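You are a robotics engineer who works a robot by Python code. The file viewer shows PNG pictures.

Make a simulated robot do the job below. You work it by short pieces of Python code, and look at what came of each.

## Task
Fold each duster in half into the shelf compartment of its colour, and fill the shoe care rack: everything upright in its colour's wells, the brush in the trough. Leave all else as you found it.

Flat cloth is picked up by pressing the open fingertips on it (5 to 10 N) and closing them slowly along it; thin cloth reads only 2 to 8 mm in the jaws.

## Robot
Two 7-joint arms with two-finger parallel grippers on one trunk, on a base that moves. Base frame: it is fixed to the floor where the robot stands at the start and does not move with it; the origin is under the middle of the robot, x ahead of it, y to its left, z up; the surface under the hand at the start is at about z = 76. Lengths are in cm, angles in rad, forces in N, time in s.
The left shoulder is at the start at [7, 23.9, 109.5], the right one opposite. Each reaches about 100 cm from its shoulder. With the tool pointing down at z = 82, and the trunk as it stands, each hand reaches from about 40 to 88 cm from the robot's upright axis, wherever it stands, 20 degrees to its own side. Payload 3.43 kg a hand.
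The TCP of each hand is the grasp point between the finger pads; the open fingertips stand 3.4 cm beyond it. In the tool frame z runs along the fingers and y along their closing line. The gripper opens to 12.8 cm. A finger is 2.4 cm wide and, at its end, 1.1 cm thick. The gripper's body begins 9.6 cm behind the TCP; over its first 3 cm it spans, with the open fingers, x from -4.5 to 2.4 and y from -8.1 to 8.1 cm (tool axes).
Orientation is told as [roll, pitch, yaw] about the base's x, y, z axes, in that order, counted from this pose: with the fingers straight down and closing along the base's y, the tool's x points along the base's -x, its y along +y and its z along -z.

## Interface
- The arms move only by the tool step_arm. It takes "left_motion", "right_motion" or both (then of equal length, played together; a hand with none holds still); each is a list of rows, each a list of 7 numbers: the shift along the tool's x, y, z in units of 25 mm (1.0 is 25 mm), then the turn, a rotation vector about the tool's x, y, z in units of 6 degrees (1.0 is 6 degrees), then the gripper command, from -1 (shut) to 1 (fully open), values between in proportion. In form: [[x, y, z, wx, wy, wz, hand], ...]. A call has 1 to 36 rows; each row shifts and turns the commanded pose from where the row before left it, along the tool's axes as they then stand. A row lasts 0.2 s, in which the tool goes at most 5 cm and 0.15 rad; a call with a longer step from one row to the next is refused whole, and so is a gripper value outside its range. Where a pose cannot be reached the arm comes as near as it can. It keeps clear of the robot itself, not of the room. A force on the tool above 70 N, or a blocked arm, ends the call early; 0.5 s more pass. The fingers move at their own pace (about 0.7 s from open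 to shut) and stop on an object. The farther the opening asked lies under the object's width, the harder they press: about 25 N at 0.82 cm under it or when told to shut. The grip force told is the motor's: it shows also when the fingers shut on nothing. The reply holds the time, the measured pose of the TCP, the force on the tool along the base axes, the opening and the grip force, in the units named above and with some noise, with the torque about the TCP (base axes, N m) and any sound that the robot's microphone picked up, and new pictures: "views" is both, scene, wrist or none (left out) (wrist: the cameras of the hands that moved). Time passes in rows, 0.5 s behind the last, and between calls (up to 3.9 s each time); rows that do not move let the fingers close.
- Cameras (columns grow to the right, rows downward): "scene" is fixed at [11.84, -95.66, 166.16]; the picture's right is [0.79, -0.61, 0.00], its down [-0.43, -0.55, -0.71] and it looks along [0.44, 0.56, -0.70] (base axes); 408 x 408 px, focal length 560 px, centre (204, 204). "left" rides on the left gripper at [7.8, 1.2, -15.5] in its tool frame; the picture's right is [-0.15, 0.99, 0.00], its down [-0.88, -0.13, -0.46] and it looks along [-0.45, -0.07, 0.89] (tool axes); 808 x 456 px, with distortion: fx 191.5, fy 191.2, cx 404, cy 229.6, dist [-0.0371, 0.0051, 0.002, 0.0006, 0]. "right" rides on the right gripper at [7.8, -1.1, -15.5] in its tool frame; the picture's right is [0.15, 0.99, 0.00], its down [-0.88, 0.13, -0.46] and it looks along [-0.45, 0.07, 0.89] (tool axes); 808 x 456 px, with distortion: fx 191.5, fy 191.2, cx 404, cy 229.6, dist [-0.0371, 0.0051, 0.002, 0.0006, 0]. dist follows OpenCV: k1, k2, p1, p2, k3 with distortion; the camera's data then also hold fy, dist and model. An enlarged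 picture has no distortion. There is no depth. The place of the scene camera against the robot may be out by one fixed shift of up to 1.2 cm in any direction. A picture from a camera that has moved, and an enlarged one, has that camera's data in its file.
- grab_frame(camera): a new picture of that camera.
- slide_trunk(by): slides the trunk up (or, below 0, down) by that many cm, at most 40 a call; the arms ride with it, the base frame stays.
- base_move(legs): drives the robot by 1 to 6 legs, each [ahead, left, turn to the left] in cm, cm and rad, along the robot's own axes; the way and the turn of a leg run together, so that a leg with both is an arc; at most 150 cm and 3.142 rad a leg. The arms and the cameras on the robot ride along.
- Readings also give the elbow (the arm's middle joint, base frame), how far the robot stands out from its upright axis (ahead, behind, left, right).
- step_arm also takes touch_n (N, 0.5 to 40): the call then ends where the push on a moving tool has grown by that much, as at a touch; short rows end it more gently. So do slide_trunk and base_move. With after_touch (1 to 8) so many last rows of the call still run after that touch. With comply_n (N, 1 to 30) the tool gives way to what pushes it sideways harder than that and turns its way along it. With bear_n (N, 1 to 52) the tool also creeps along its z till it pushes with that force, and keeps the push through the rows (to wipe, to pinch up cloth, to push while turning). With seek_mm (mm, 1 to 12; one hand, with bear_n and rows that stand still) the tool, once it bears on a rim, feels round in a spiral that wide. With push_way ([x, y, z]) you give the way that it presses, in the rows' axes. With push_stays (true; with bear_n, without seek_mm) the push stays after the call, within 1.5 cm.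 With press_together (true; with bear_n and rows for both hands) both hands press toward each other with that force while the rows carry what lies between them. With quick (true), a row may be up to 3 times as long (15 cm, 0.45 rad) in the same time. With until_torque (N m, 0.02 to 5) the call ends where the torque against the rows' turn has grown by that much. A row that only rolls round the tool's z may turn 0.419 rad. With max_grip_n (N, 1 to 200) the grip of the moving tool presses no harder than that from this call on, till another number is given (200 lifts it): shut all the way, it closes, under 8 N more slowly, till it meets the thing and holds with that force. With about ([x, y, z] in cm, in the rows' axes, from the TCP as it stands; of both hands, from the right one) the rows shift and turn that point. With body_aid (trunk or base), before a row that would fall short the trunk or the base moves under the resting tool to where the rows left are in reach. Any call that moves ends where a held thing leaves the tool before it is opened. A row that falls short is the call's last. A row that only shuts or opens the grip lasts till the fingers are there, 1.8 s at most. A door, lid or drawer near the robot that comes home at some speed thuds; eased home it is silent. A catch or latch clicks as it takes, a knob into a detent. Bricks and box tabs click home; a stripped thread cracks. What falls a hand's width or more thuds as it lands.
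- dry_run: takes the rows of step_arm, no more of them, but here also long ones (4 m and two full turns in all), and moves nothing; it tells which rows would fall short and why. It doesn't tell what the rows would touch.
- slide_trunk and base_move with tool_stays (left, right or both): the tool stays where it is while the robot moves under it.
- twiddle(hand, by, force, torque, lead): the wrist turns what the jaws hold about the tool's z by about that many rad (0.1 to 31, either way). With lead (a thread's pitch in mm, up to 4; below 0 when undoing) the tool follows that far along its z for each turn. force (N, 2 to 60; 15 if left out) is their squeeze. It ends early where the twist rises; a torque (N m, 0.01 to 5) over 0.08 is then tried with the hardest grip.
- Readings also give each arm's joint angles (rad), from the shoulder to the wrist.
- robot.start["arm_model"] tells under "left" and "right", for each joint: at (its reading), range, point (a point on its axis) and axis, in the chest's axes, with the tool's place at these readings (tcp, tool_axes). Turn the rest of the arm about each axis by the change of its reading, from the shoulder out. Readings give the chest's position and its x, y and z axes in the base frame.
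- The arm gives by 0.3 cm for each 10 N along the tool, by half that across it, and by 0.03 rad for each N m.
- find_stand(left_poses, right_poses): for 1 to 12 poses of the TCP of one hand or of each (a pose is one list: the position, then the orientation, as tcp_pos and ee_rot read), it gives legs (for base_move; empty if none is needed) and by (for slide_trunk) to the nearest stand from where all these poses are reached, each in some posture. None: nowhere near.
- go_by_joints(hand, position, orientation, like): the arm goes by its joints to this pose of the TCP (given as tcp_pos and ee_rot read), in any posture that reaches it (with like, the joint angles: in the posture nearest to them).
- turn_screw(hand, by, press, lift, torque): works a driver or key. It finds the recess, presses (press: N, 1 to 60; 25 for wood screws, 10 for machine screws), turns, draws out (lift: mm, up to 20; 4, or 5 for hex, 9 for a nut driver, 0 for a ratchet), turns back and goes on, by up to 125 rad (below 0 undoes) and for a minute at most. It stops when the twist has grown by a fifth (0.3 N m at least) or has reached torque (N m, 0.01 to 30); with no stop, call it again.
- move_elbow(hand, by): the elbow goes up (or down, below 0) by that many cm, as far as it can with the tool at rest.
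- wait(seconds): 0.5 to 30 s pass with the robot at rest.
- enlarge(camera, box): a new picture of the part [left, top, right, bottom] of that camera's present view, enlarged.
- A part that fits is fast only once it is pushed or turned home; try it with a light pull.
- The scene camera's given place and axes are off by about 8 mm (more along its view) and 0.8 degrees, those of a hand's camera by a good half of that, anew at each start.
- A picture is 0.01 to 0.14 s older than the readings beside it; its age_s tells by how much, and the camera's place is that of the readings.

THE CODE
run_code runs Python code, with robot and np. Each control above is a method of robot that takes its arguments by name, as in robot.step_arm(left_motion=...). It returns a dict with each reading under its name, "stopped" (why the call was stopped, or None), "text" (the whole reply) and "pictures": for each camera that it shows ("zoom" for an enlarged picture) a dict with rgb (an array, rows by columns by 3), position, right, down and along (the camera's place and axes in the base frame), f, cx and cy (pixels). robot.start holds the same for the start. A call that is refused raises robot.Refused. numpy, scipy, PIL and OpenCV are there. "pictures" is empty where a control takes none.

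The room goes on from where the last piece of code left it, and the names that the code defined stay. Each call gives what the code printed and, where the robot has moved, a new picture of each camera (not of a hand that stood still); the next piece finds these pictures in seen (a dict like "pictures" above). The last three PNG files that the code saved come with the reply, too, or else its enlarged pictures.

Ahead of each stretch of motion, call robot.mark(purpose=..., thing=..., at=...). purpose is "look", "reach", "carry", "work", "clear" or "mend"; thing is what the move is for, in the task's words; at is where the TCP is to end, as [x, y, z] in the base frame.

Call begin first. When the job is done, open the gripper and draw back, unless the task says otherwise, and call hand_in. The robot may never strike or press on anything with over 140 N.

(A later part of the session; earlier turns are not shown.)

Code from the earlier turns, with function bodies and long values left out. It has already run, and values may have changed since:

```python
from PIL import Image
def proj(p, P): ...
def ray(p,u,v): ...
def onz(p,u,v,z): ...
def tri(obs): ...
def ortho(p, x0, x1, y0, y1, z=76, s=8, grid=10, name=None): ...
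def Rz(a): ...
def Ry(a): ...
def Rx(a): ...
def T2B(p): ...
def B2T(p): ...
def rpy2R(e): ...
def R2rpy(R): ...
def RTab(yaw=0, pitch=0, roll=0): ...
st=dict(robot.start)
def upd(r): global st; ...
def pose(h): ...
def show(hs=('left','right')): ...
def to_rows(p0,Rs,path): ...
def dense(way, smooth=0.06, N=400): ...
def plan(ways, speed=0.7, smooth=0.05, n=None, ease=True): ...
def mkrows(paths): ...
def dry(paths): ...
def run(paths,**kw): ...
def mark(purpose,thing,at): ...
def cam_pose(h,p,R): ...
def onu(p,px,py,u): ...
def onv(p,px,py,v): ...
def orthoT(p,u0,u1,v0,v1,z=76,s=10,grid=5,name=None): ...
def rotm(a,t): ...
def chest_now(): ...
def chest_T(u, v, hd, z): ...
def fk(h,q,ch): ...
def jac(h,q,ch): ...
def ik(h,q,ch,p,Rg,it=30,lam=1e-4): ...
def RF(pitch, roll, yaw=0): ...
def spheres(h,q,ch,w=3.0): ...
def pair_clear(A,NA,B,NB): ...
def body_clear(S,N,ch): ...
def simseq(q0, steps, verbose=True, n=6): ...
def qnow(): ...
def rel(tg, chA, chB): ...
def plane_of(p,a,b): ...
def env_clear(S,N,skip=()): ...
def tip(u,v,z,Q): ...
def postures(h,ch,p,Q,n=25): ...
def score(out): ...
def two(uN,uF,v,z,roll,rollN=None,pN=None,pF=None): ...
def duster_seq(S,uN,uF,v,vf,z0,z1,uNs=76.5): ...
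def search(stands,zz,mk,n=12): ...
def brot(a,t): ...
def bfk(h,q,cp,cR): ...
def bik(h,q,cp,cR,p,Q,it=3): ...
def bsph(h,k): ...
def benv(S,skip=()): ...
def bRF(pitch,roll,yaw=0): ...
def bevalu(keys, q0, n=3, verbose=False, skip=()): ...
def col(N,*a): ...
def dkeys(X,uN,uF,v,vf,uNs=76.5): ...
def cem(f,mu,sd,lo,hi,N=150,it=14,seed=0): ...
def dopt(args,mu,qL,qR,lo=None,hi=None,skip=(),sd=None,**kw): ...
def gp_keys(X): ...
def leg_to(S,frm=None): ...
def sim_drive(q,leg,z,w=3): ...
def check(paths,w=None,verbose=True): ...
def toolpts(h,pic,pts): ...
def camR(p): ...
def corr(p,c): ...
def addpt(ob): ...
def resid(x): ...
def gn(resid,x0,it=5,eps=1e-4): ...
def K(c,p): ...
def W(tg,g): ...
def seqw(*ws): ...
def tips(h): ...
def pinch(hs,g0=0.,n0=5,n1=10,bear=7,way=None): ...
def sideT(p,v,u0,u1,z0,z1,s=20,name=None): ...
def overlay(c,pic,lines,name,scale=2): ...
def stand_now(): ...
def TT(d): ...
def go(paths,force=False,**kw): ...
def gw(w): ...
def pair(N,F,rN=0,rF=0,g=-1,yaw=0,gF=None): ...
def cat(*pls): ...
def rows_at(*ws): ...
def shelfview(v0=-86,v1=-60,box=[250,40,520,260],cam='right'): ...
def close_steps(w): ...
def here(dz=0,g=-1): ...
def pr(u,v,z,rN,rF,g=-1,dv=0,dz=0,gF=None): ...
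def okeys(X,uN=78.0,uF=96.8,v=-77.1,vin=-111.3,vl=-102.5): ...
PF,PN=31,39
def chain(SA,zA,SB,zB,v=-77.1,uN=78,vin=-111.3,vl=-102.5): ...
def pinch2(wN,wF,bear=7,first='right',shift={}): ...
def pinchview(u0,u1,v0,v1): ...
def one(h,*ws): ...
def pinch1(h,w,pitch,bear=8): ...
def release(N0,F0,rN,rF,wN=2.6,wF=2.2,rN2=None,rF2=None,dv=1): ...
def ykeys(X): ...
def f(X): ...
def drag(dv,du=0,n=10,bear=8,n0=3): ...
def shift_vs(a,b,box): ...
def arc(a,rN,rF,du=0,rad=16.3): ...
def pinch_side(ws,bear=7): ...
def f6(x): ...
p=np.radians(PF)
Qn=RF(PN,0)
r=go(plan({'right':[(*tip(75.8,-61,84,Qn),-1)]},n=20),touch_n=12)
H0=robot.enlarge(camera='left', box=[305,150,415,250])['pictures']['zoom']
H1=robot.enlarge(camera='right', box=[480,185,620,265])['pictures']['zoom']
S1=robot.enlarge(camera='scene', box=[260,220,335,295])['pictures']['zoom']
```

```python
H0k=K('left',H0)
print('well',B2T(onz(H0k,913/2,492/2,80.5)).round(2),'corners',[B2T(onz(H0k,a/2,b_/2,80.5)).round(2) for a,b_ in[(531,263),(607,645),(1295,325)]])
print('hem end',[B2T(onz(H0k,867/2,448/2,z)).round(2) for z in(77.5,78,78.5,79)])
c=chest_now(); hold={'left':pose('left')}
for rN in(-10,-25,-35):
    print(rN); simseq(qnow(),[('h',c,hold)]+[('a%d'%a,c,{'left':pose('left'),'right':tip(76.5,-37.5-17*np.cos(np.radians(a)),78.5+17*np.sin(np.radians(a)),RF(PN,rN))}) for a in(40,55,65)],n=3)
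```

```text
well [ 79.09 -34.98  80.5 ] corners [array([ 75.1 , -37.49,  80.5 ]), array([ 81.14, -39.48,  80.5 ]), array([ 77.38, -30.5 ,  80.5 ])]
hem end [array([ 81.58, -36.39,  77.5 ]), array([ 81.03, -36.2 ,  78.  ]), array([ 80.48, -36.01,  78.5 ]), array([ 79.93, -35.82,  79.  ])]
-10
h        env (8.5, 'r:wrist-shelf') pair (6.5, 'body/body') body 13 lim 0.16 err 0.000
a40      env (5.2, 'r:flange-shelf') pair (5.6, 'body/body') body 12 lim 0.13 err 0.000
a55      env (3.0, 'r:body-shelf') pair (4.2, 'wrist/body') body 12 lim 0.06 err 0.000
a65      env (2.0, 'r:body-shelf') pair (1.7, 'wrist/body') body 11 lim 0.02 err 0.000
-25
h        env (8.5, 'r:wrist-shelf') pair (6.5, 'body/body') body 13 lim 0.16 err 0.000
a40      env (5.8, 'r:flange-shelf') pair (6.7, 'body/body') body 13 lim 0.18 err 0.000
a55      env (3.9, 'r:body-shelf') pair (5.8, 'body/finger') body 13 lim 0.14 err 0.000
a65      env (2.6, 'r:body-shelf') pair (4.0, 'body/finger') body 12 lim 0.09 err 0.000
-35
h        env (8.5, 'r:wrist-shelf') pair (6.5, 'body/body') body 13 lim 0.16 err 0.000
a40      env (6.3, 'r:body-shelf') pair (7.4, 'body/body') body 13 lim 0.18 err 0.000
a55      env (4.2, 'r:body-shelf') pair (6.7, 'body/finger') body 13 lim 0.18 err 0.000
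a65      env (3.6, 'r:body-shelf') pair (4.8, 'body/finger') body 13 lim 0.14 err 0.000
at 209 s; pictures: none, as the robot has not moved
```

```python
def rad(a,r_,u=76.5): return (u,-38.4-r_*np.cos(np.radians(a)),78.2+r_*np.sin(np.radians(a)))
pl=plan({'right':[(*tip(*rad(28,16.2),RF(PN,-12)),-1),(*tip(*rad(48,16.1),RF(PN,-26)),-1),(*tip(*rad(68,16),RF(PN,-32)),-1)]},speed=.4)
mark('work','yellow duster',tip(*rad(68,21),RF(PN,-32))[0]); go(pl)
r=go(plan({'right':[(*tip(*rad(68,21.5),RF(PN,-32)),-1)]},n=14),touch_n=14); show()
def wellview():
    H0=robot.enlarge(camera='left', box=[295,130,425,250])['pictures']['zoom']
    Image.fromarray(np.clip(H0['rgb']*1.7,0,255).astype(np.uint8)).resize((1212,683),Image.LANCZOS).save('a.png'); return H0
wellview();
```

```text
rows 12 env (4.0, 'body-shelf', 'right', 11) pair (5.3, 'body/finger', 11) lim 0.12 err 0.0002 {'r': [36.0, -77.0, 100.0]}
t 211.8 stopped: None base [1.95, -38.42, -0.966] chest z 95.26
  right T [ 74.56 -46.09  95.13] rpy [ 37.5 -32.7 -23.3] F [-0.   0.2  0.4] w 0.22 gf 23.7 elb [ 36. -77. 100.] q [ 1.67 -0.29 -1.23  1.32  1.35 -1.09  1.07]
  tips {'r': [76.71, -44.77, 92.86]}
rows 14 env (0.7, 'body-shelf', 'right', 12) pair (5.6, 'body/finger', 0) lim 0.12 err 0.0001 {'r': [35.0, -77.0, 103.0]}
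t 214.6 stopped: stopped in row 11 (right hand): the force on the tool changed by as much as was asked; the commanded pose now lies on the row's line, as far along as the tool got base [1.96, -38.42, -0.966] chest z 95.27
  right T [ 74.48 -46.98  97.99] rpy [ 38.3 -31.9 -22.5] F [ 0.1  2.3 -4.4] w 0.22 gf 23.7 elb [ 35. -77. 102.] q [ 1.69 -0.29 -1.18  1.28  1.4  -1.12  1.01]
  tips {'r': [76.59, -45.57, 95.72]}
t 214.6 stopped: stopped in row 11 (right hand): the force on the tool changed by as much as was asked; the commanded pose now lies on the row's line, as far along as the tool got base [1.96, -38.42, -0.966] chest z 95.27
  left T [ 78.89 -31.49  84.01] rpy [ -0.2 -31.7   0. ] F [-0.5  0.6 20.3] w 0.01 gf 20.0 elb [64.  1. 96.] q [ 1.51  1.55 -1.2   2.34  1.22 -1.78  1.48]
  right T [ 74.48 -46.98  97.99] rpy [ 38.3 -31.9 -22.5] F [ 0.1  2.3 -4.4] w 0.22 gf 23.7 elb [ 35. -77. 102.] q [ 1.69 -0.29 -1.18  1.28  1.4  -1.12  1.01]
at 215 s; pictures: scene, right, a.png
```

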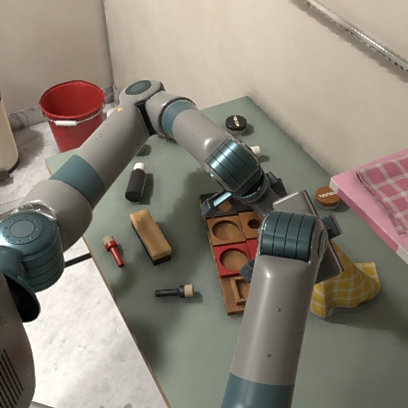

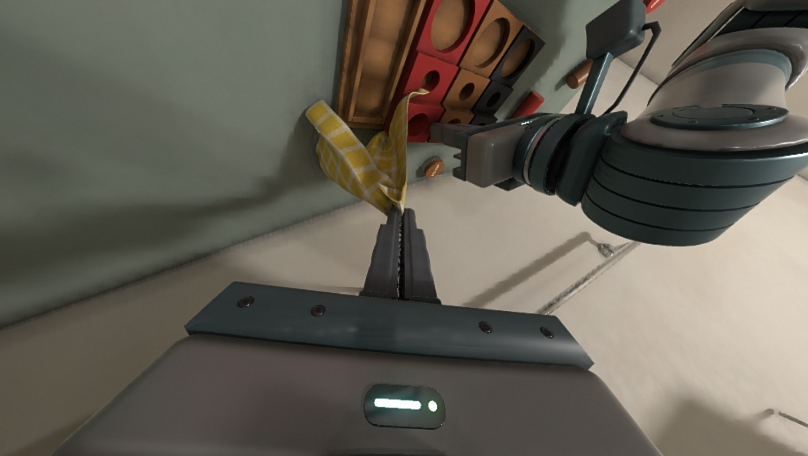

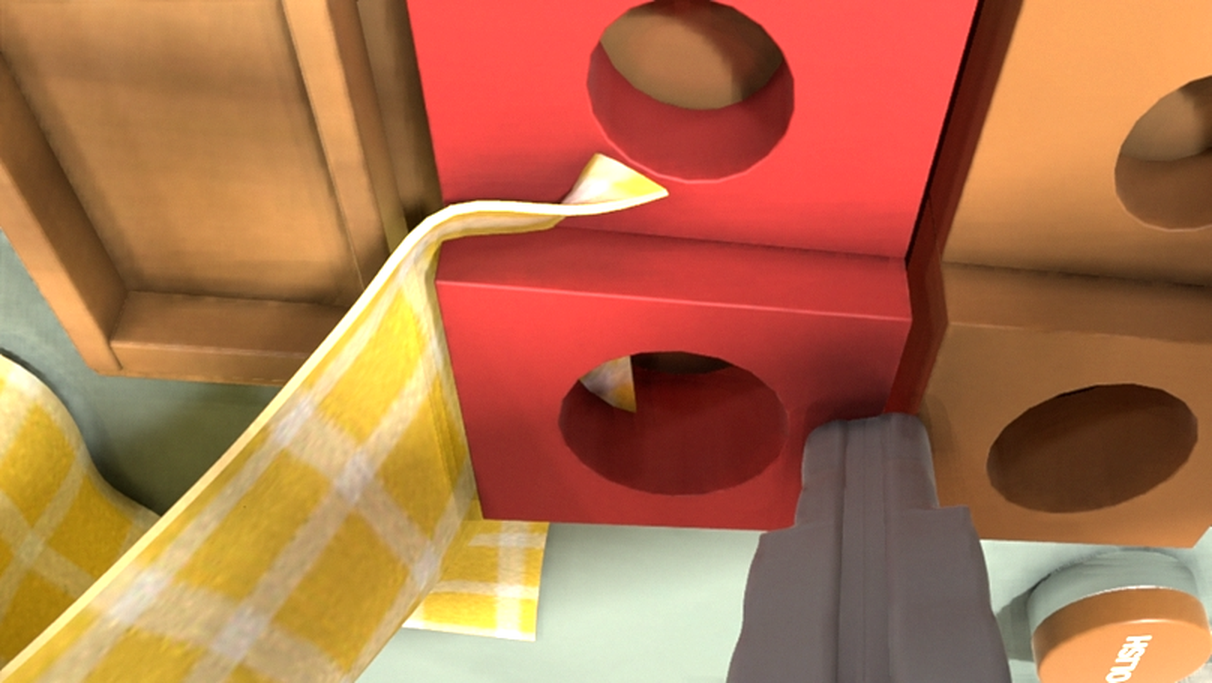

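```python
def on_cyl(p,px,py,c=(79.09,-34.98),r_=1.9):
    d=B2T(ray(p,px,py));o=B2T(p['position']); a=d[:2]@d[:2]; e=o[:2]-c; b_=2*e@d[:2]; cc=e@e-r_**2; t=(-b_+np.sqrt(b_*b_-4*a*cc))/(2*a); return (o+t*d).round(2)
Hn=wellview(); Hnk=K('left',Hn)
print('before',on_cyl(H0k,867/2,448/2),'now',on_cyl(Hnk,636/1.5,411/1.5),'floor',on_cyl(Hnk,680/1.5,372/1.5))
S1=robot.enlarge(camera='right', box=[330,70,470,200])['pictures']['zoom']
Image.fromarray(np.clip(S1['rgb']*1.7,0,255).astype(np.uint8)).resize((1616,910),Image.LANCZOS).save('b.png')
c=chest_now()
for u,v,rN in[(73.5,-42,-32),(74.5,-41,-35),(76,-40.5,-38)]:
    d=np.array([u,v,95.])-[78.5,-38,78.5]; d/=np.linalg.norm(d); p0=np.array([78.5,-38,78.5])+d*18.3
    print(p0.round(1),d.round(2)); simseq(qnow(),[('h',c,hold),('a',c,{'left':pose('left'),'right':tip(*p0,RF(PN,rN))}),('b',c,{'left':pose('left'),'right':tip(*(p0+8*d),RF(PN,rN))})],n=4)
```

```text
before [ 80.65 -36.07  78.35] now [ 80.54 -36.2   78.82] floor [ 80.94 -35.43  77.58]
[ 73.3 -42.1  95.6] [-0.28 -0.23  0.93]
h        env (1.6, 'r:body-shelf') pair (5.9, 'body/finger') body 12 lim 0.11 err 0.000
a        env (2.3, 'r:body-shelf') pair (3.9, 'body/finger') body 12 lim 0.12 err 0.000
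b        env (4.5, 'r:body-shelf') pair (5.7, 'body/finger') body 12 lim 0.14 err 0.000
[ 74.3 -41.2  96. ] [-0.23 -0.17  0.96]
h        env (1.6, 'r:body-shelf') pair (5.9, 'body/finger') body 12 lim 0.11 err 0.000
a        env (2.1, 'r:body-shelf') pair (3.5, 'body/finger') body 12 lim 0.11 err 0.000
b        env (3.5, 'r:body-shelf') pair (5.0, 'wrist/finger') body 12 lim 0.11 err 0.000
[ 75.8 -40.7  96.4] [-0.15 -0.15  0.98]
h        env (1.6, 'r:body-shelf') pair (5.9, 'body/finger') body 12 lim 0.11 err 0.000
a        env (1.8, 'r:body-shelf') pair (3.5, 'body/finger') body 12 lim 0.08 err 0.000
b        env (1.8, 'r:body-shelf') pair (5.2, 'wrist/finger') body 12 lim 0.08 err 0.000
at 215 s; pictures: a.png, b.png
```

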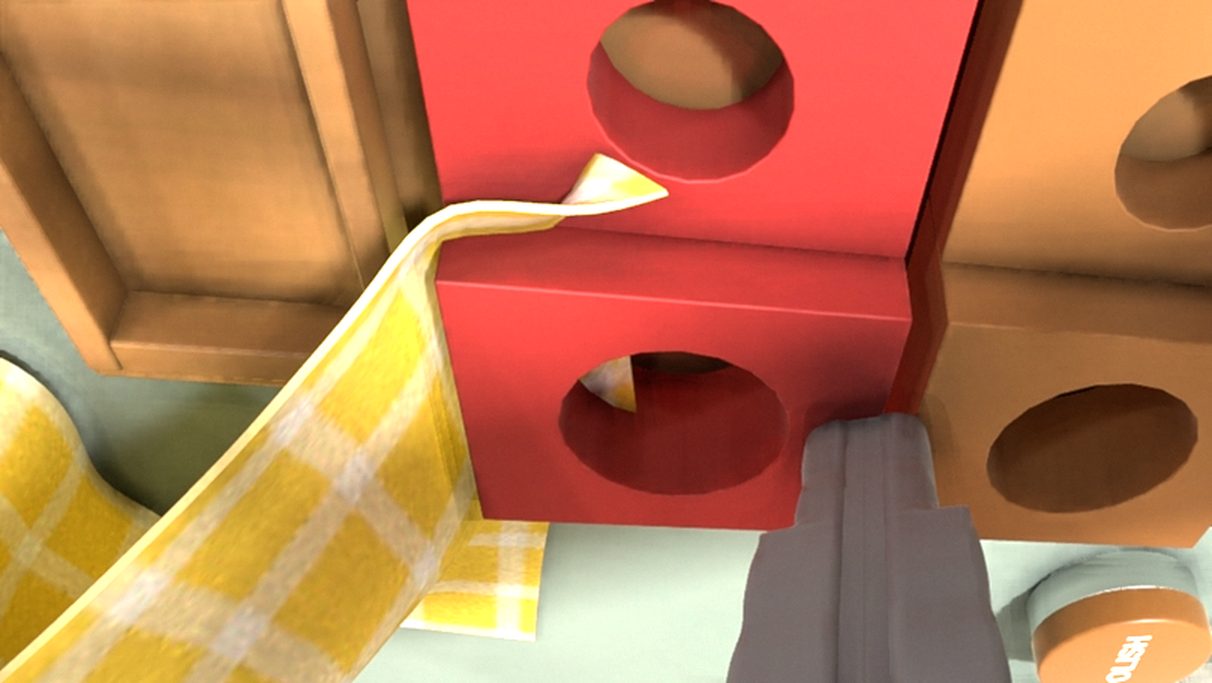

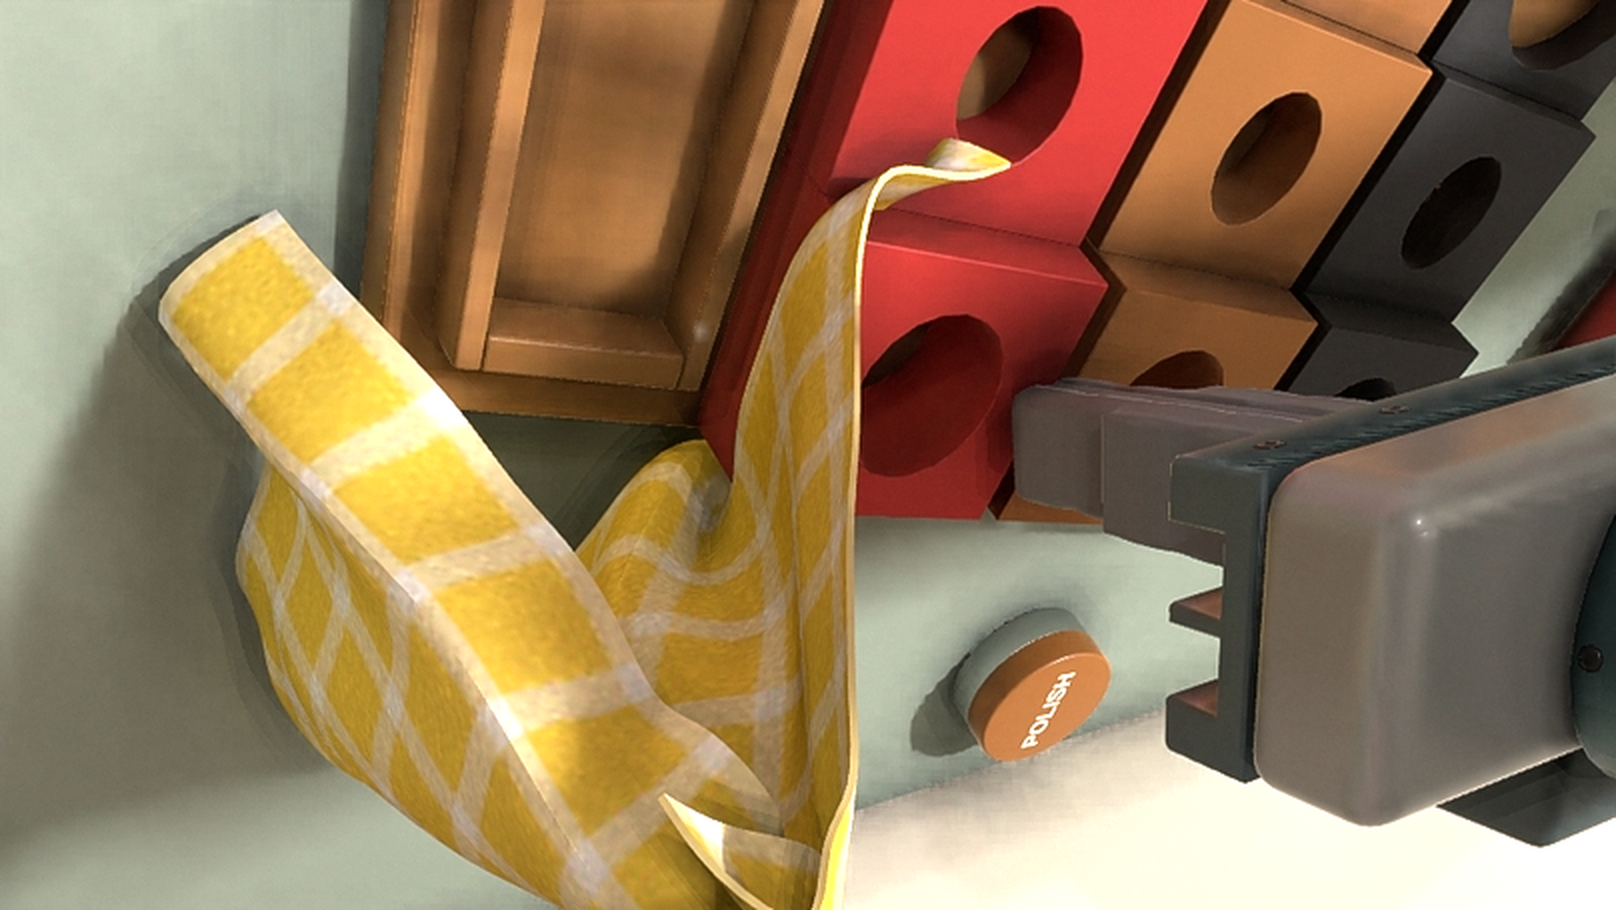

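```python
Qr=RF(PN,-35); d=np.array([-0.2,-0.15,0.968])
go(plan({'right':[(*tip(75.6,-43.6,95.0,Qr),-1),(*tip(74.6,-41.2,95.6,Qr),-1)]},n=6))
def pull(d,n,F):
    way=(pose('right')[1].T@T2B(d/np.linalg.norm(d))).tolist()
    r=upd(robot.step_arm(right_motion=[[0,0,0,0,0,0,-1.]]*n,bear_n=F,push_way=way)); show(); print(tips('left').round(2),tips('right').round(2),st.get('right_mean force')); return r
mark('work','yellow duster',tip(73.5,-42,101,Qr)[0])
pull(d,15,13); Hn=wellview()
```

```text
rows 6 env (1.9, 'body-shelf', 'right', 0) pair (3.6, 'body/finger', 5) lim 0.10 err 0.0001 {'r': [36.0, -76.0, 101.0]}
t 216.6 stopped: None base [1.95, -38.42, -0.966] chest z 95.26
  right T [ 72.49 -42.86  97.87] rpy [ 42.3 -31.1 -25.5] F [ 1.1 -0.2 -0.9] w 0.22 gf 23.6 elb [ 36. -76. 101.] q [ 1.67 -0.31 -1.18  1.39  1.33 -1.09  1.17]
  tips {'r': [74.65, -41.36, 95.72]}
t 220.3 stopped: None base [1.95, -38.42, -0.966] chest z 95.21
  left T [ 78.9  -31.49  84.01] rpy [ -0.4 -31.7   0. ] F [-0.6  0.9 19.7] w 0.01 gf 19.6 elb [64.  1. 96.] q [ 1.51  1.55 -1.2   2.34  1.22 -1.78  1.48]
  right T [ 72.4  -42.99  99.35] rpy [ 41.8 -31.1 -25.1] F [  2.2   1.3 -12. ] w 0.21 gf 24.1 elb [ 36. -77. 102.] q [ 1.7  -0.31 -1.16  1.38  1.35 -1.12  1.16]
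[ 80.69 -31.51  81.12] [ 74.54 -41.5   97.18] [2.18, 1.13, -9.16]
at 220 s; pictures: scene, right, a.png
```

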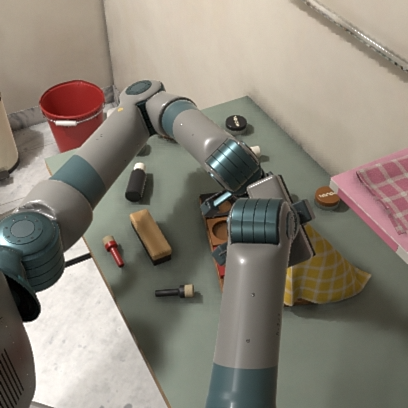

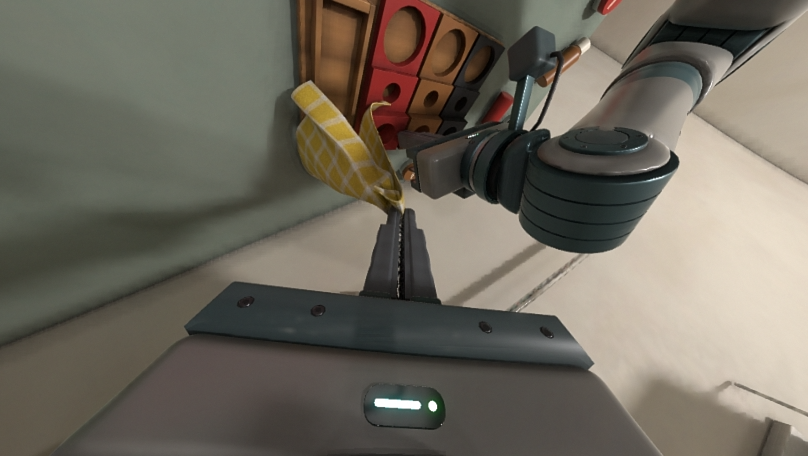

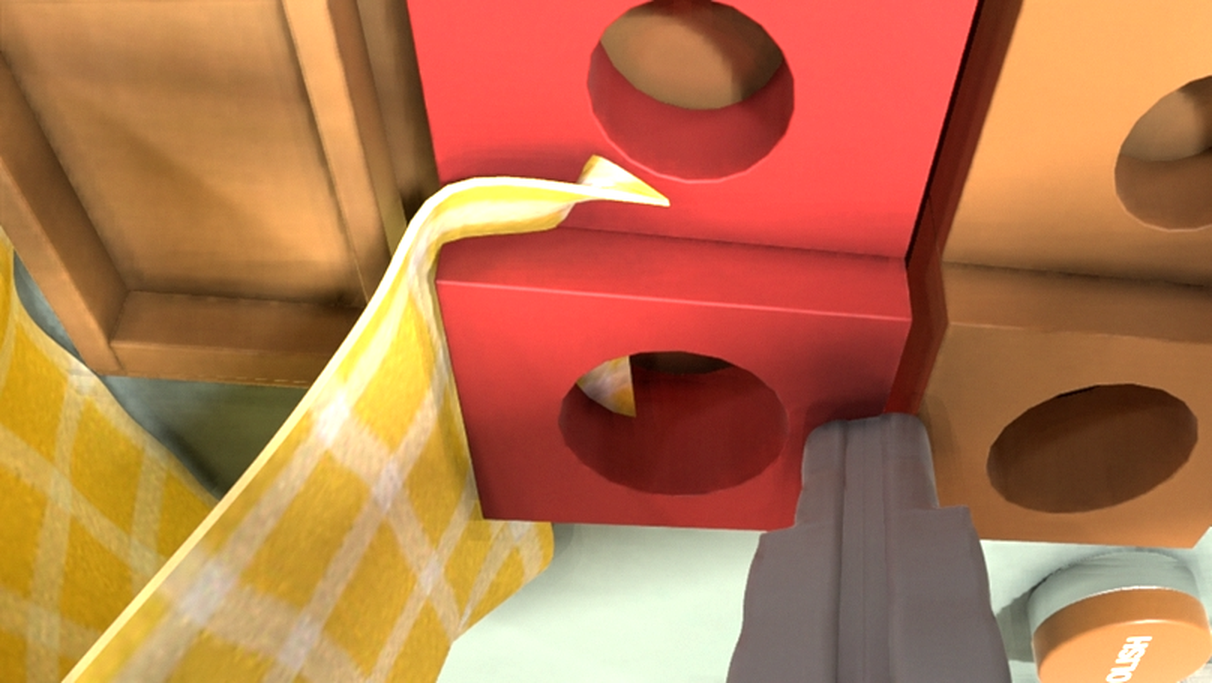

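```python
Hprev=Hn
r=upd(robot.wait(seconds=4)); show(); print(st.get('right_mean force'))
Hn=wellview()
a=Hprev['rgb'][215:295,370:450];b_=Hn['rgb'][215:295,370:450]
Image.fromarray(np.clip(np.hstack([a,b_])*2.2,0,255).astype(np.uint8)).resize((1280,640),Image.LANCZOS).save('b.png')
```

```text
t 224.5 stopped: None base [1.96, -38.42, -0.966] chest z 95.21
  left T [ 78.89 -31.49  84.01] rpy [ -0.3 -31.7  -0. ] F [-0.6  0.5 20.2] w 0.01 gf 20.2 elb [64.  1. 96.] q [ 1.51  1.55 -1.2   2.34  1.22 -1.78  1.48]
  right T [ 72.4  -42.99  99.37] rpy [ 41.8 -31.2 -25.1] F [  2.5   1.3 -11.8] w 0.21 gf 23.9 elb [ 36. -77. 102.] q [ 1.7  -0.31 -1.16  1.38  1.35 -1.12  1.16]
[2.65, 1.33, -11.89]
at 224 s; pictures: scene, a.png, b.png
```

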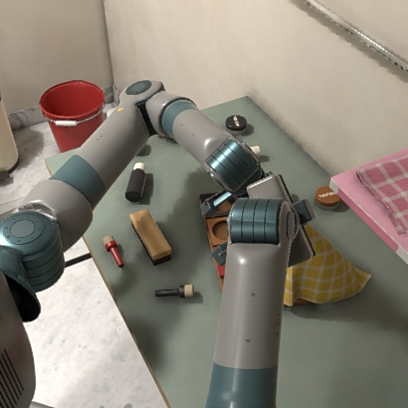

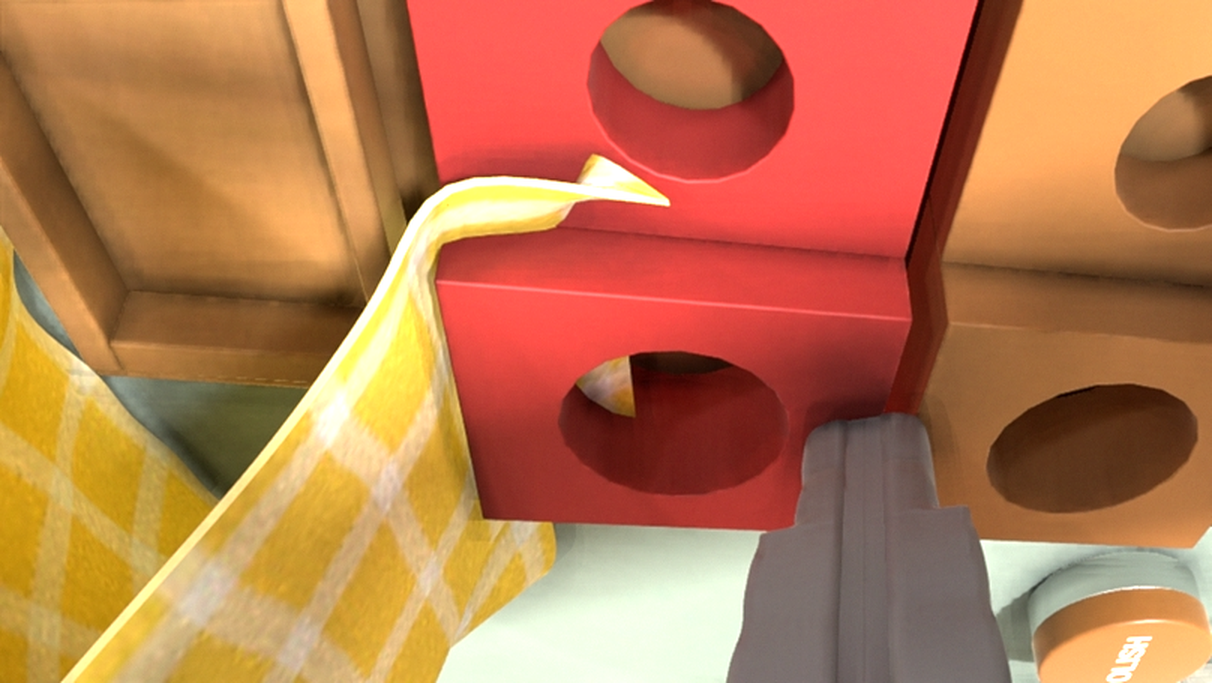

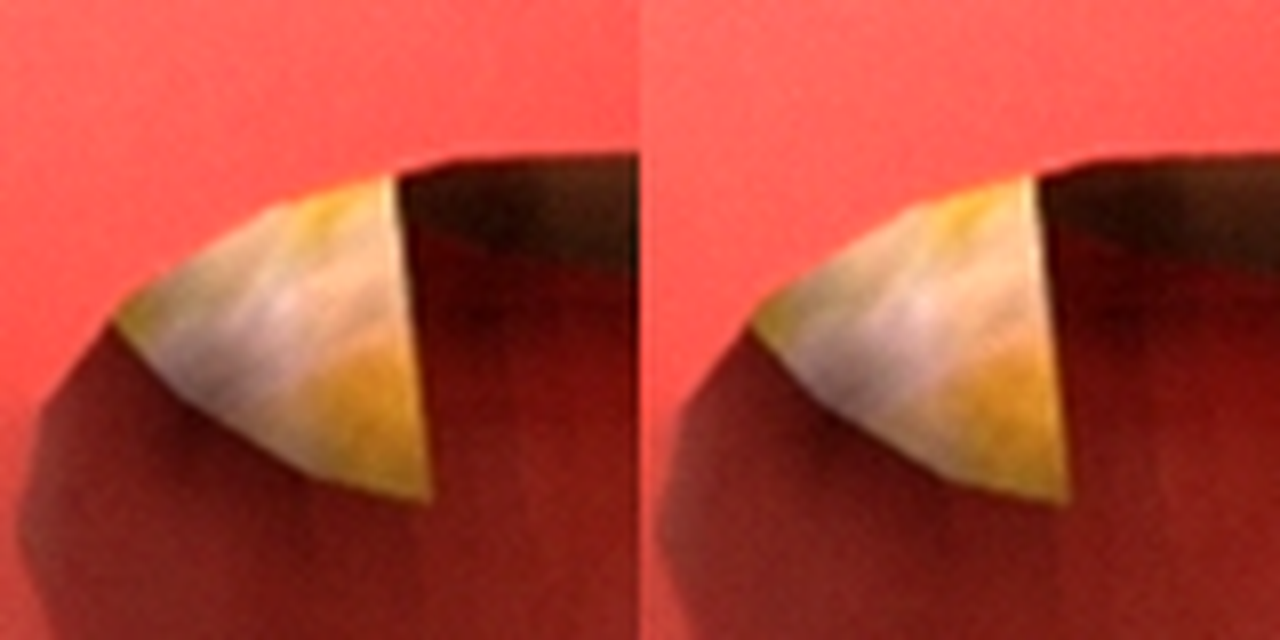

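```python
pl=plan({'right':[(*tip(74.8,-43,93,RF(PN,-33)),-1),(*tip(74.5,-49.5,87.5,RF(PN,-22)),-1),(*tip(74.3,-52.3,83,RF(PN,-12)),-1)]},speed=.45)
mark('mend','yellow duster',pl['right'][-1][0]); go(pl); show()
Hl=robot.enlarge(camera='left', box=[295,110,425,230])['pictures']['zoom']
Hr=robot.enlarge(camera='right', box=[470,130,640,260])['pictures']['zoom']
Hs=robot.enlarge(camera='scene', box=[245,220,320,295])['pictures']['zoom']
for im,nm in((Hl,'a.png'),(Hr,'b.png'),(Hs,'c.png')): Image.fromarray(np.clip(im['rgb']*1.5,0,255).astype(np.uint8)).save(nm)
```

```text
rows 11 env (3.1, 'body-shelf', 'right', 0) pair (4.0, 'body/finger', 2) lim 0.10 err 0.0001 {'r': [34.0, -81.0, 98.0]}
t 227.1 stopped: None base [1.96, -38.42, -0.966] chest z 95.31
  right T [ 71.87 -52.73  85.99] rpy [ 15.8 -38.2  -9.8] F [ 0.2 -0.2 -1. ] w 0.22 gf 23.9 elb [ 34. -81.  98.] q [ 1.63 -0.19 -1.4   1.5   1.17 -1.17  1.04]
  tips {'r': [74.02, -52.17, 83.42]}
t 227.1 stopped: None base [1.96, -38.42, -0.966] chest z 95.31
  left T [ 78.89 -31.49  84.  ] rpy [ -0.3 -31.9  -0.1] F [ 0.2  0.2 18.7] w 0.01 gf 20.1 elb [64.  1. 96.] q [ 1.51  1.55 -1.2   2.34  1.22 -1.77  1.48]
  right T [ 71.87 -52.73  85.99] rpy [ 15.8 -38.2  -9.8] F [ 0.2 -0.2 -1. ] w 0.22 gf 23.9 elb [ 34. -81.  98.] q [ 1.63 -0.19 -1.4   1.5   1.17 -1.17  1.04]
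at 227 s; pictures: scene, right, a.png, b.png, c.png
```

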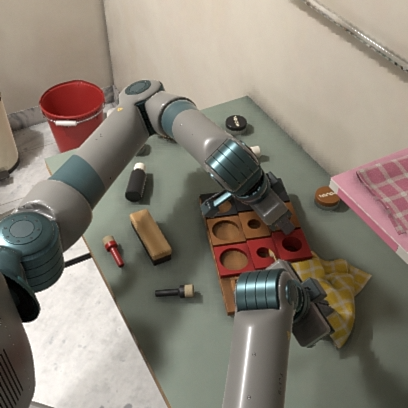

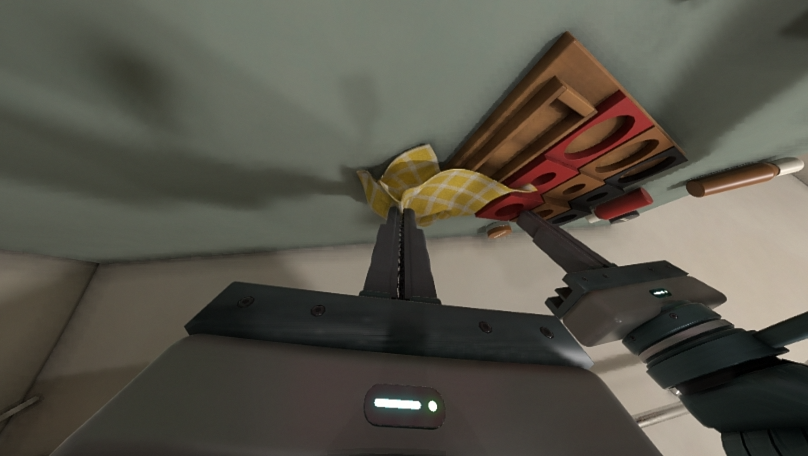

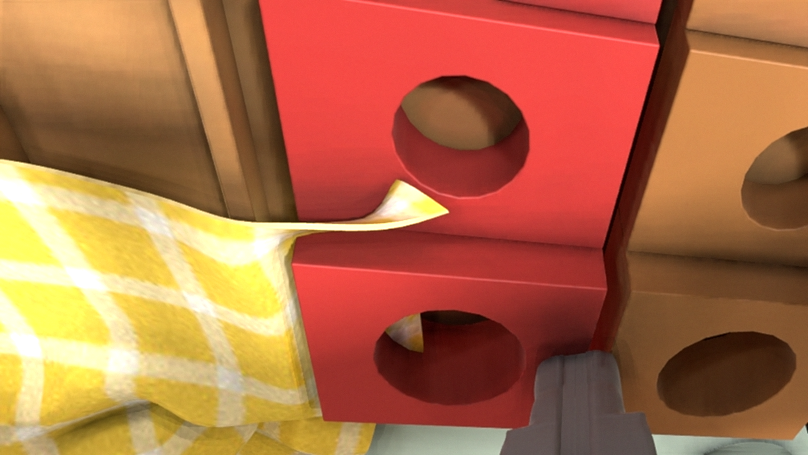

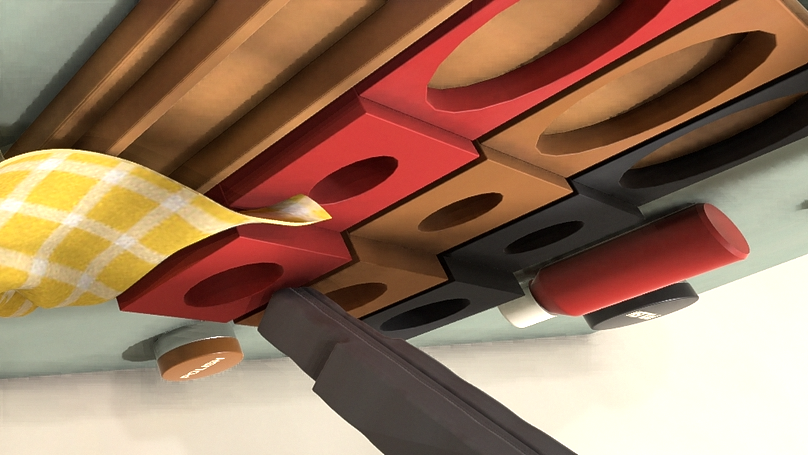

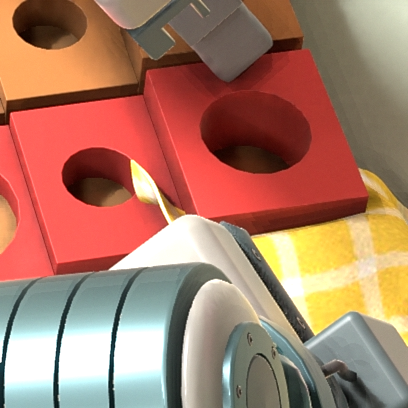

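```python
Hlk,Hrk,Hsk=K('left',Hl),K('right',Hr),K('scene',Hs)
def tt(*o):
    X,res=tri(o); return B2T(X).round(2),res
print('V0',tt((Hlk,449,212),(Hrk,332,218),(Hsk,131,160)))
print('V1',tt((Hlk,398,180),(Hrk,303,195),(Hsk,133,192)))
print('block FR',tt((Hlk,294,264),(Hrk,239,237)),'FL',tt((Hlk,607,288),(Hrk,351,260),(Hsk,145,71)))
print('edge',[B2T(onz(Hlk,px,py,z)).round(1) for px,py,z in[(380,229,81),(300,233,81),(230,221,81)]])
print('dauber well',tt((Hlk,461,136),(Hrk,354,180),(Hsk,101,177)))
```

```text
V0 (array([ 74.62, -33.67,  80.17]), array([0.03, 0.04, 0.04]))
V1 (array([ 74.26, -34.69,  79.35]), array([0.07, 0.19, 0.23]))
block FR (array([ 75.15, -37.46,  80.48]), array([0., 0.])) FL (array([ 77.33, -30.46,  80.52]), array([0.01, 0.06, 0.07]))
edge [array([ 74.1, -35. ,  81. ]), array([ 73.9, -36.7,  81. ]), array([ 73.4, -37.9,  81. ])]
dauber well (array([ 73.66, -33.13,  79.13]), array([0.05, 0.03, 0.08]))
at 227 s; pictures: none, as the robot has not moved
```

```python
c=chest_now(); hr={'right':pose('right')}
for yaw in(-100,80):
  for lean in(10,25):
    Q=RF(lean if yaw<0 else -lean,0,yaw); print(yaw,lean)
    simseq(qnow(),[('h',c,hr),('up',c,{'left':tip(79,-31.5,85,RF(25,0,np.sign(yaw)*25)),**hr}),('over',c,{'left':tip(74.3,-33.9,83,Q),**hr}),('at',c,{'left':tip(74.3,-33.9,79.4,Q),**hr}),('peel',c,{'left':tip(79,-35,90,Q),**hr})],n=6,verbose=2 if lean==10 else 1)
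```

```text
-100 10
h        env (9.5, 'l:body-rack') pair (7.5, 'body/body') body 14 lim 0.17 err 0.000
      l [ 1.51  1.55 -1.2   2.34  1.22 -1.77  1.48] elb [64.  2. 96.]
      r [ 1.63 -0.18 -1.4   1.51  1.17 -1.17  1.04] elb [ 34. -81.  98.]
up       env (10.3, 'l:body-rack') pair (8.0, 'body/body') body 14 lim 0.18 err 0.000
      l [ 1.58  1.61 -1.12  2.24  1.49 -1.69  0.94] elb [62.  4. 97.]
      r [ 1.63 -0.18 -1.4   1.51  1.17 -1.17  1.04] elb [ 34. -81.  98.]
over     env (10.4, 'r:wrist-shelf') pair (10.2, 'body/body') body 14 lim 0.22 err 0.000
      l [ 1.57  1.51 -1.14  2.03  1.84 -1.79 -0.37] elb [65.  0. 96.]
      r [ 1.63 -0.18 -1.4   1.51  1.17 -1.17  1.04] elb [ 34. -81.  98.]
at       env (9.5, 'l:body-rack') pair (12.1, 'body/body') body 14 lim 0.22 err 0.000
      l [ 1.51  1.54 -1.19  2.07  1.79 -1.69 -0.39] elb [65.  1. 96.]
      r [ 1.63 -0.18 -1.4   1.51  1.17 -1.17  1.04] elb [ 34. -81.  98.]
peel     env (8.9, 'l:wrist-rail') pair (12.5, 'body/body') body 14 lim 0.02 err 0.000
      l [ 1.68  1.36 -1.08  1.79  1.82 -1.99 -0.43] elb [69. -5. 98.]
      r [ 1.63 -0.18 -1.4   1.51  1.17 -1.17  1.04] elb [ 34. -81.  98.]
-100 25
h        env (9.5, 'l:body-rack') pair (7.5, 'body/body') body 14 lim 0.17 err 0.000
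up       env (10.3, 'l:body-rack') pair (8.0, 'body/body') body 14 lim 0.18 err 0.000
over     env (10.4, 'r:wrist-shelf') pair (10.7, 'body/body') body 14 lim 0.22 err 0.000
at       env (8.4, 'l:body-rack') pair (15.8, 'body/body') body 14 lim 0.22 err 0.000
peel     env (8.3, 'l:wrist-rail') pair (16.1, 'body/body') body 14 lim 0.22 err 0.000
80 10
h        env (9.5, 'l:body-rack') pair (7.5, 'body/body') body 14 lim 0.17 err 0.000
      l [ 1.51  1.55 -1.2   2.34  1.22 -1.77  1.48] elb [64.  2. 96.]
      r [ 1.63 -0.18 -1.4   1.51  1.17 -1.17  1.04] elb [ 34. -81.  98.]
up       env (7.2, 'l:wrist-shelf') pair (6.4, 'cam/body') body 14 lim 0.00 err 0.000
      l [ 2.05  1.37 -1.67  2.19  1.45 -2.01  1.94] elb [ 68.  -4. 100.]
      r [ 1.63 -0.18 -1.4   1.51  1.17 -1.17  1.04] elb [ 34. -81.  98.]
over     env (7.5, 'l:wrist-shelf') pair (5.4, 'cam/body') body 14 lim 0.02 err 0.000
      l [ 2.03  1.51 -1.63  2.03  1.85 -1.75  2.77] elb [65.  1. 98.]
      r [ 1.63 -0.18 -1.4   1.51  1.17 -1.17  1.04] elb [ 34. -81.  98.]
at       env (8.8, 'l:cam-shelf') pair (8.0, 'cam/body') body 14 lim 0.22 err 0.000
      l [ 1.98  1.54 -1.68  2.07  1.8  -1.67  2.75] elb [65.  1. 97.]
      r [ 1.63 -0.18 -1.4   1.51  1.17 -1.17  1.04] elb [ 34. -81.  98.]
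peel     env (5.9, 'l:cam-shelf') pair (9.0, 'cam/body') body 14 lim 0.12 err 0.000
      l [ 2.1   1.38 -1.58  1.79  1.88 -1.88  2.68] elb [ 67.  -3. 101.]
      r [ 1.63 -0.18 -1.4   1.51  1.17 -1.17  1.04] elb [ 34. -81.  98.]
80 25
h        env (9.5, 'l:body-rack') pair (7.5, 'body/body') body 14 lim 0.17 err 0.000
up       env (7.2, 'l:wrist-shelf') pair (6.4, 'cam/body') body 14 lim 0.00 err 0.000
over     env (8.5, 'l:wrist-shelf') pair (6.4, 'cam/body') body 14 lim 0.04 err 0.000
at       env (7.9, 'l:body-rack') pair (13.1, 'cam/body') body 14 lim 0.22 err 0.000
peel     env (8.3, 'l:wrist-rail') pair (13.9, 'cam/body') body 14 lim 0.22 err 0.000
at 227 s; pictures: none, as the robot has not moved
```

```python
Qc=RF(8,0,-107); g18=gw(1.8)
pl=plan({'left':[(*tip(79.8,-31.3,84,RF(27,0,-15)),-1),(*tip(75.5,-32.8,84.5,RF(14,0,-75)),g18),(*tip(74.06,-33.6,82,Qc),g18)]},speed=.75)
mark('reach','yellow duster',tip(74.06,-33.6,79.3,Qc)[0]); go(pl)
Hl=robot.enlarge(camera='left', box=[330,130,480,250])['pictures']['zoom']
Hr=robot.enlarge(camera='right', box=[470,130,640,260])['pictures']['zoom']
Hs=robot.enlarge(camera='scene', box=[245,220,320,295])['pictures']['zoom']
for im,nm in((Hl,'a.png'),(Hr,'b.png'),(Hs,'c.png')): Image.fromarray(np.clip(im['rgb']*1.5,0,255).astype(np.uint8)).save(nm)
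```

```text
rows 19 env (9.7, 'body-rack', 'left', 0) pair (7.4, 'body/body', 0) lim 0.18 err 0.0001 {'l': [66.0, 0.0, 96.0]}
t 231.2 stopped: None base [1.95, -38.42, -0.966] chest z 95.31
  left T [ 74.21 -33.09  84.63] rpy [  -0.7   -8.  -106.7] F [-0.4 -0.7  0.6] w 1.84 gf 0.0 elb [65.  0. 96.] q [ 1.47  1.51 -1.08  2.04  1.83 -1.8  -0.48]
  tips {'l': [74.03, -33.53, 81.26]}
at 231 s; pictures: scene, left, a.png, b.png, c.png
```

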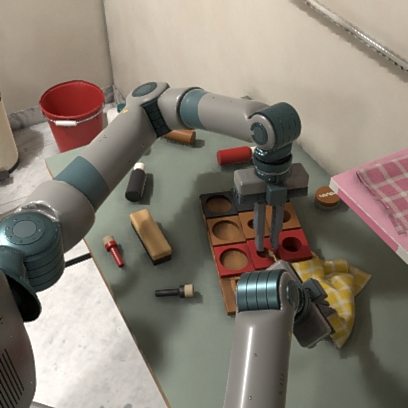

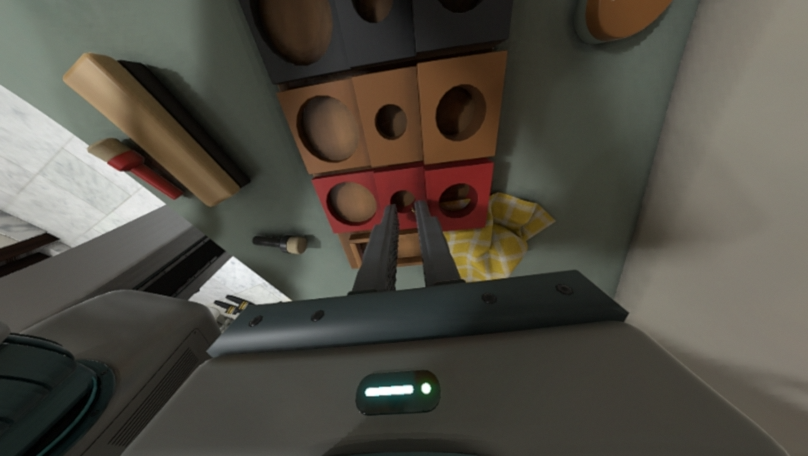

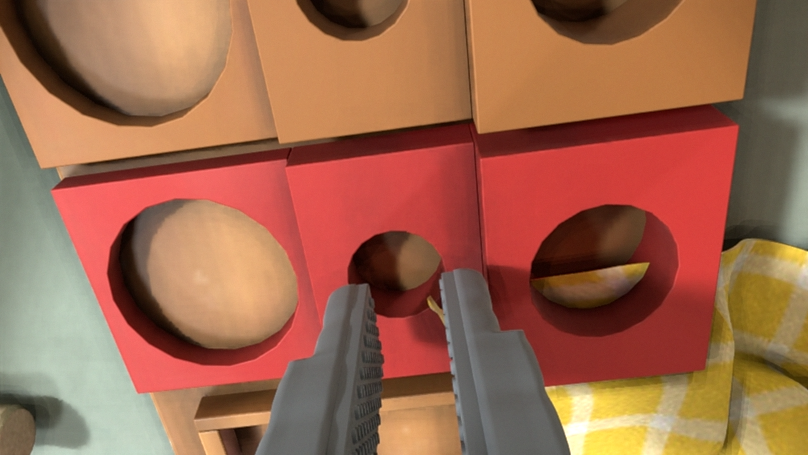

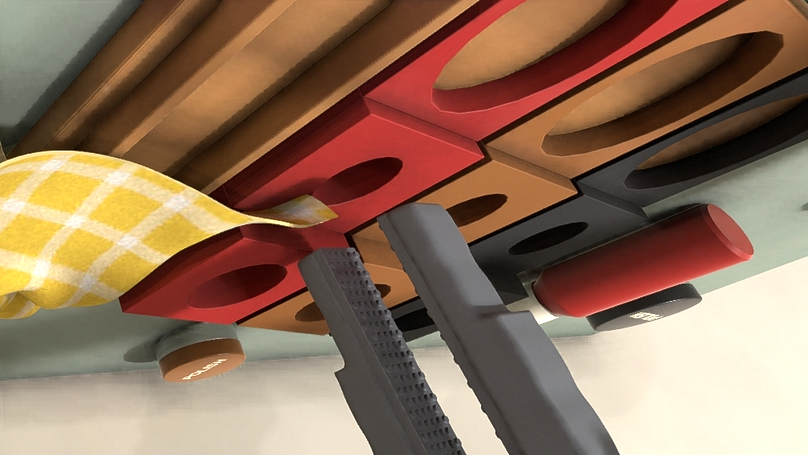

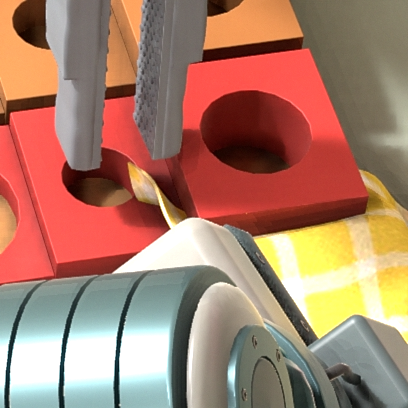

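```python
r=go(plan({'left':[(*tip(74.1,-33.75,79.3,Qc),g18)]},n=5),touch_n=3)
if not r['stopped']:
    t=tips('left'); e=t+np.array([.955,-.297,0])*.35
    mark('work','yellow duster',tip(*e,Qc)[0])
    go(one('left',(*tip(*(t*.6+e*.4),Qc),gw(1.1)),(*tip(*e,Qc),gw(.4)),(*tip(*e,Qc),-1),(*tip(*e,Qc),-1)))
def three(bl=[330,130,480,250],br=[470,130,640,260],bs=[245,220,320,295]):
    o=[robot.enlarge(camera=c,box=b_)['pictures']['zoom'] for c,b_ in(('left',bl),('right',br),('scene',bs))]
    for im,nm in zip(o,('a.png','b.png','c.png')): Image.fromarray(np.clip(im['rgb']*1.4,0,255).astype(np.uint8)).save(nm)
    return o
three();
```

```text
rows 5 env (9.5, 'body-rack', 'left', 4) pair (11.4, 'body/body', 1) lim 0.21 err 0.0002 {'l': [66.0, 1.0, 96.0]}
t 232.8 stopped: None base [1.95, -38.42, -0.966] chest z 95.32
  left T [ 74.21 -33.24  82.78] rpy [ 1.000e-01 -7.800e+00 -1.072e+02] F [-0.2  0.9  2. ] w 1.84 gf 0.1 elb [65.  0. 96.] q [ 1.43  1.52 -1.1   2.07  1.79 -1.75 -0.49]
  tips {'l': [74.08, -33.68, 79.41]}
rows 4 env (9.6, 'body-rack', 'left', 0) pair (11.4, 'body/body', 0) lim 0.26 err 0.0000 {'l': [66.0, 0.0, 96.0]}
t 234.2 stopped: None base [1.95, -38.42, -0.966] chest z 95.31
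  left T [ 74.7 -33.4  82.8] rpy [  -0.3   -8.3 -107.1] F [-0.6  0.8  0.7] w 0.02 gf 19.9 elb [65.  0. 96.] q [ 1.43  1.52 -1.1   2.05  1.8  -1.74 -0.5 ]
  tips {'l': [74.54, -33.86, 79.44]}
at 234 s; pictures: scene, left, a.png, b.png, c.png
```

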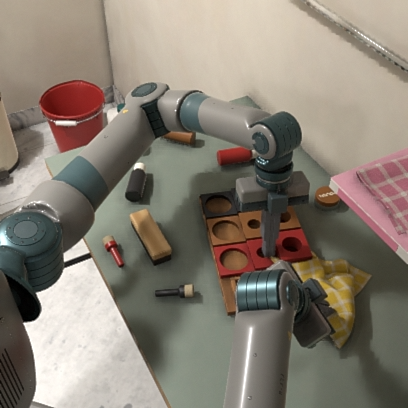

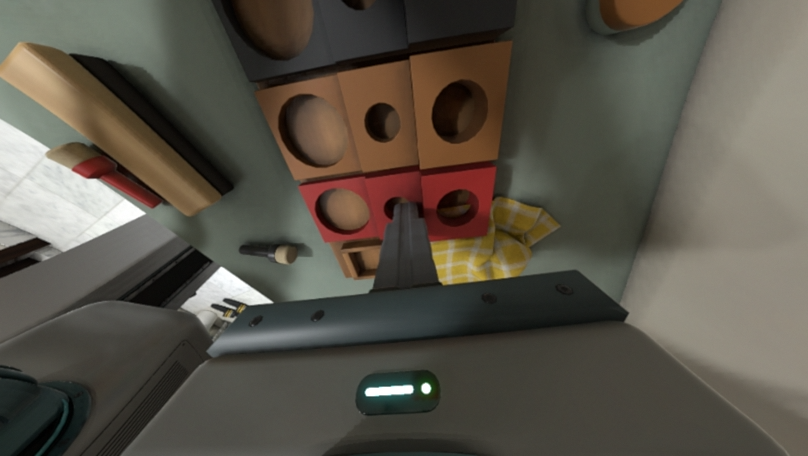

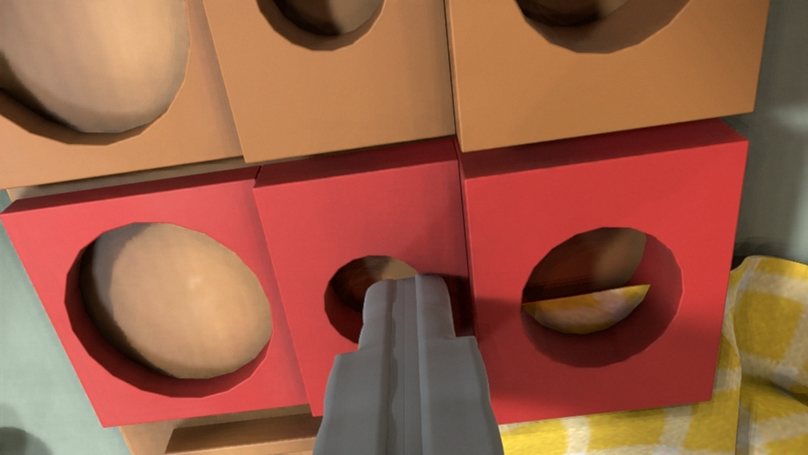

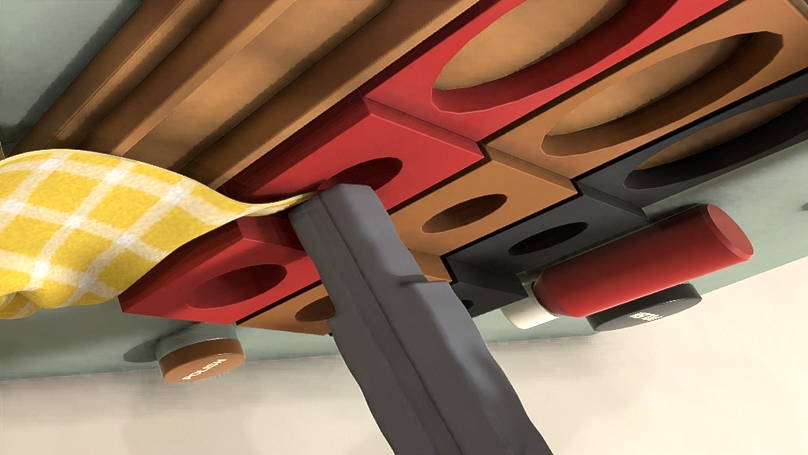

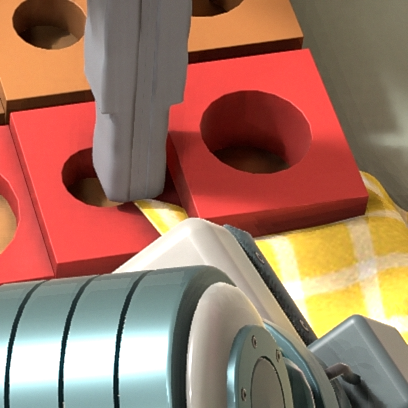

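```python
mark('mend','yellow duster',tip(74.3,-33.7,82.2,Qc)[0])
go(plan({'left':[(*tip(74.5,-33.8,80.8,Qc),-1),(*tip(74.3,-33.7,82.4,Qc),gw(3))]},n=4))
o=three()
```

```text
rows 4 env (9.8, 'upper-rack', 'left', 1) pair (11.5, 'body/body', 0) lim 0.18 err 0.0001 {'l': [66.0, -0.0, 96.0]}
t 235.5 stopped: None base [1.96, -38.42, -0.966] chest z 95.31
  left T [ 74.33 -33.26  85.77] rpy [ 1.000e-01 -7.800e+00 -1.069e+02] F [0.9 0.6 0. ] w 2.99 gf 0.0 elb [65.  0. 97.] q [ 1.48  1.5  -1.05  2.05  1.83 -1.83 -0.47]
  tips {'l': [74.21, -33.7, 82.4]}
at 235 s; pictures: scene, left, a.png, b.png, c.png
```

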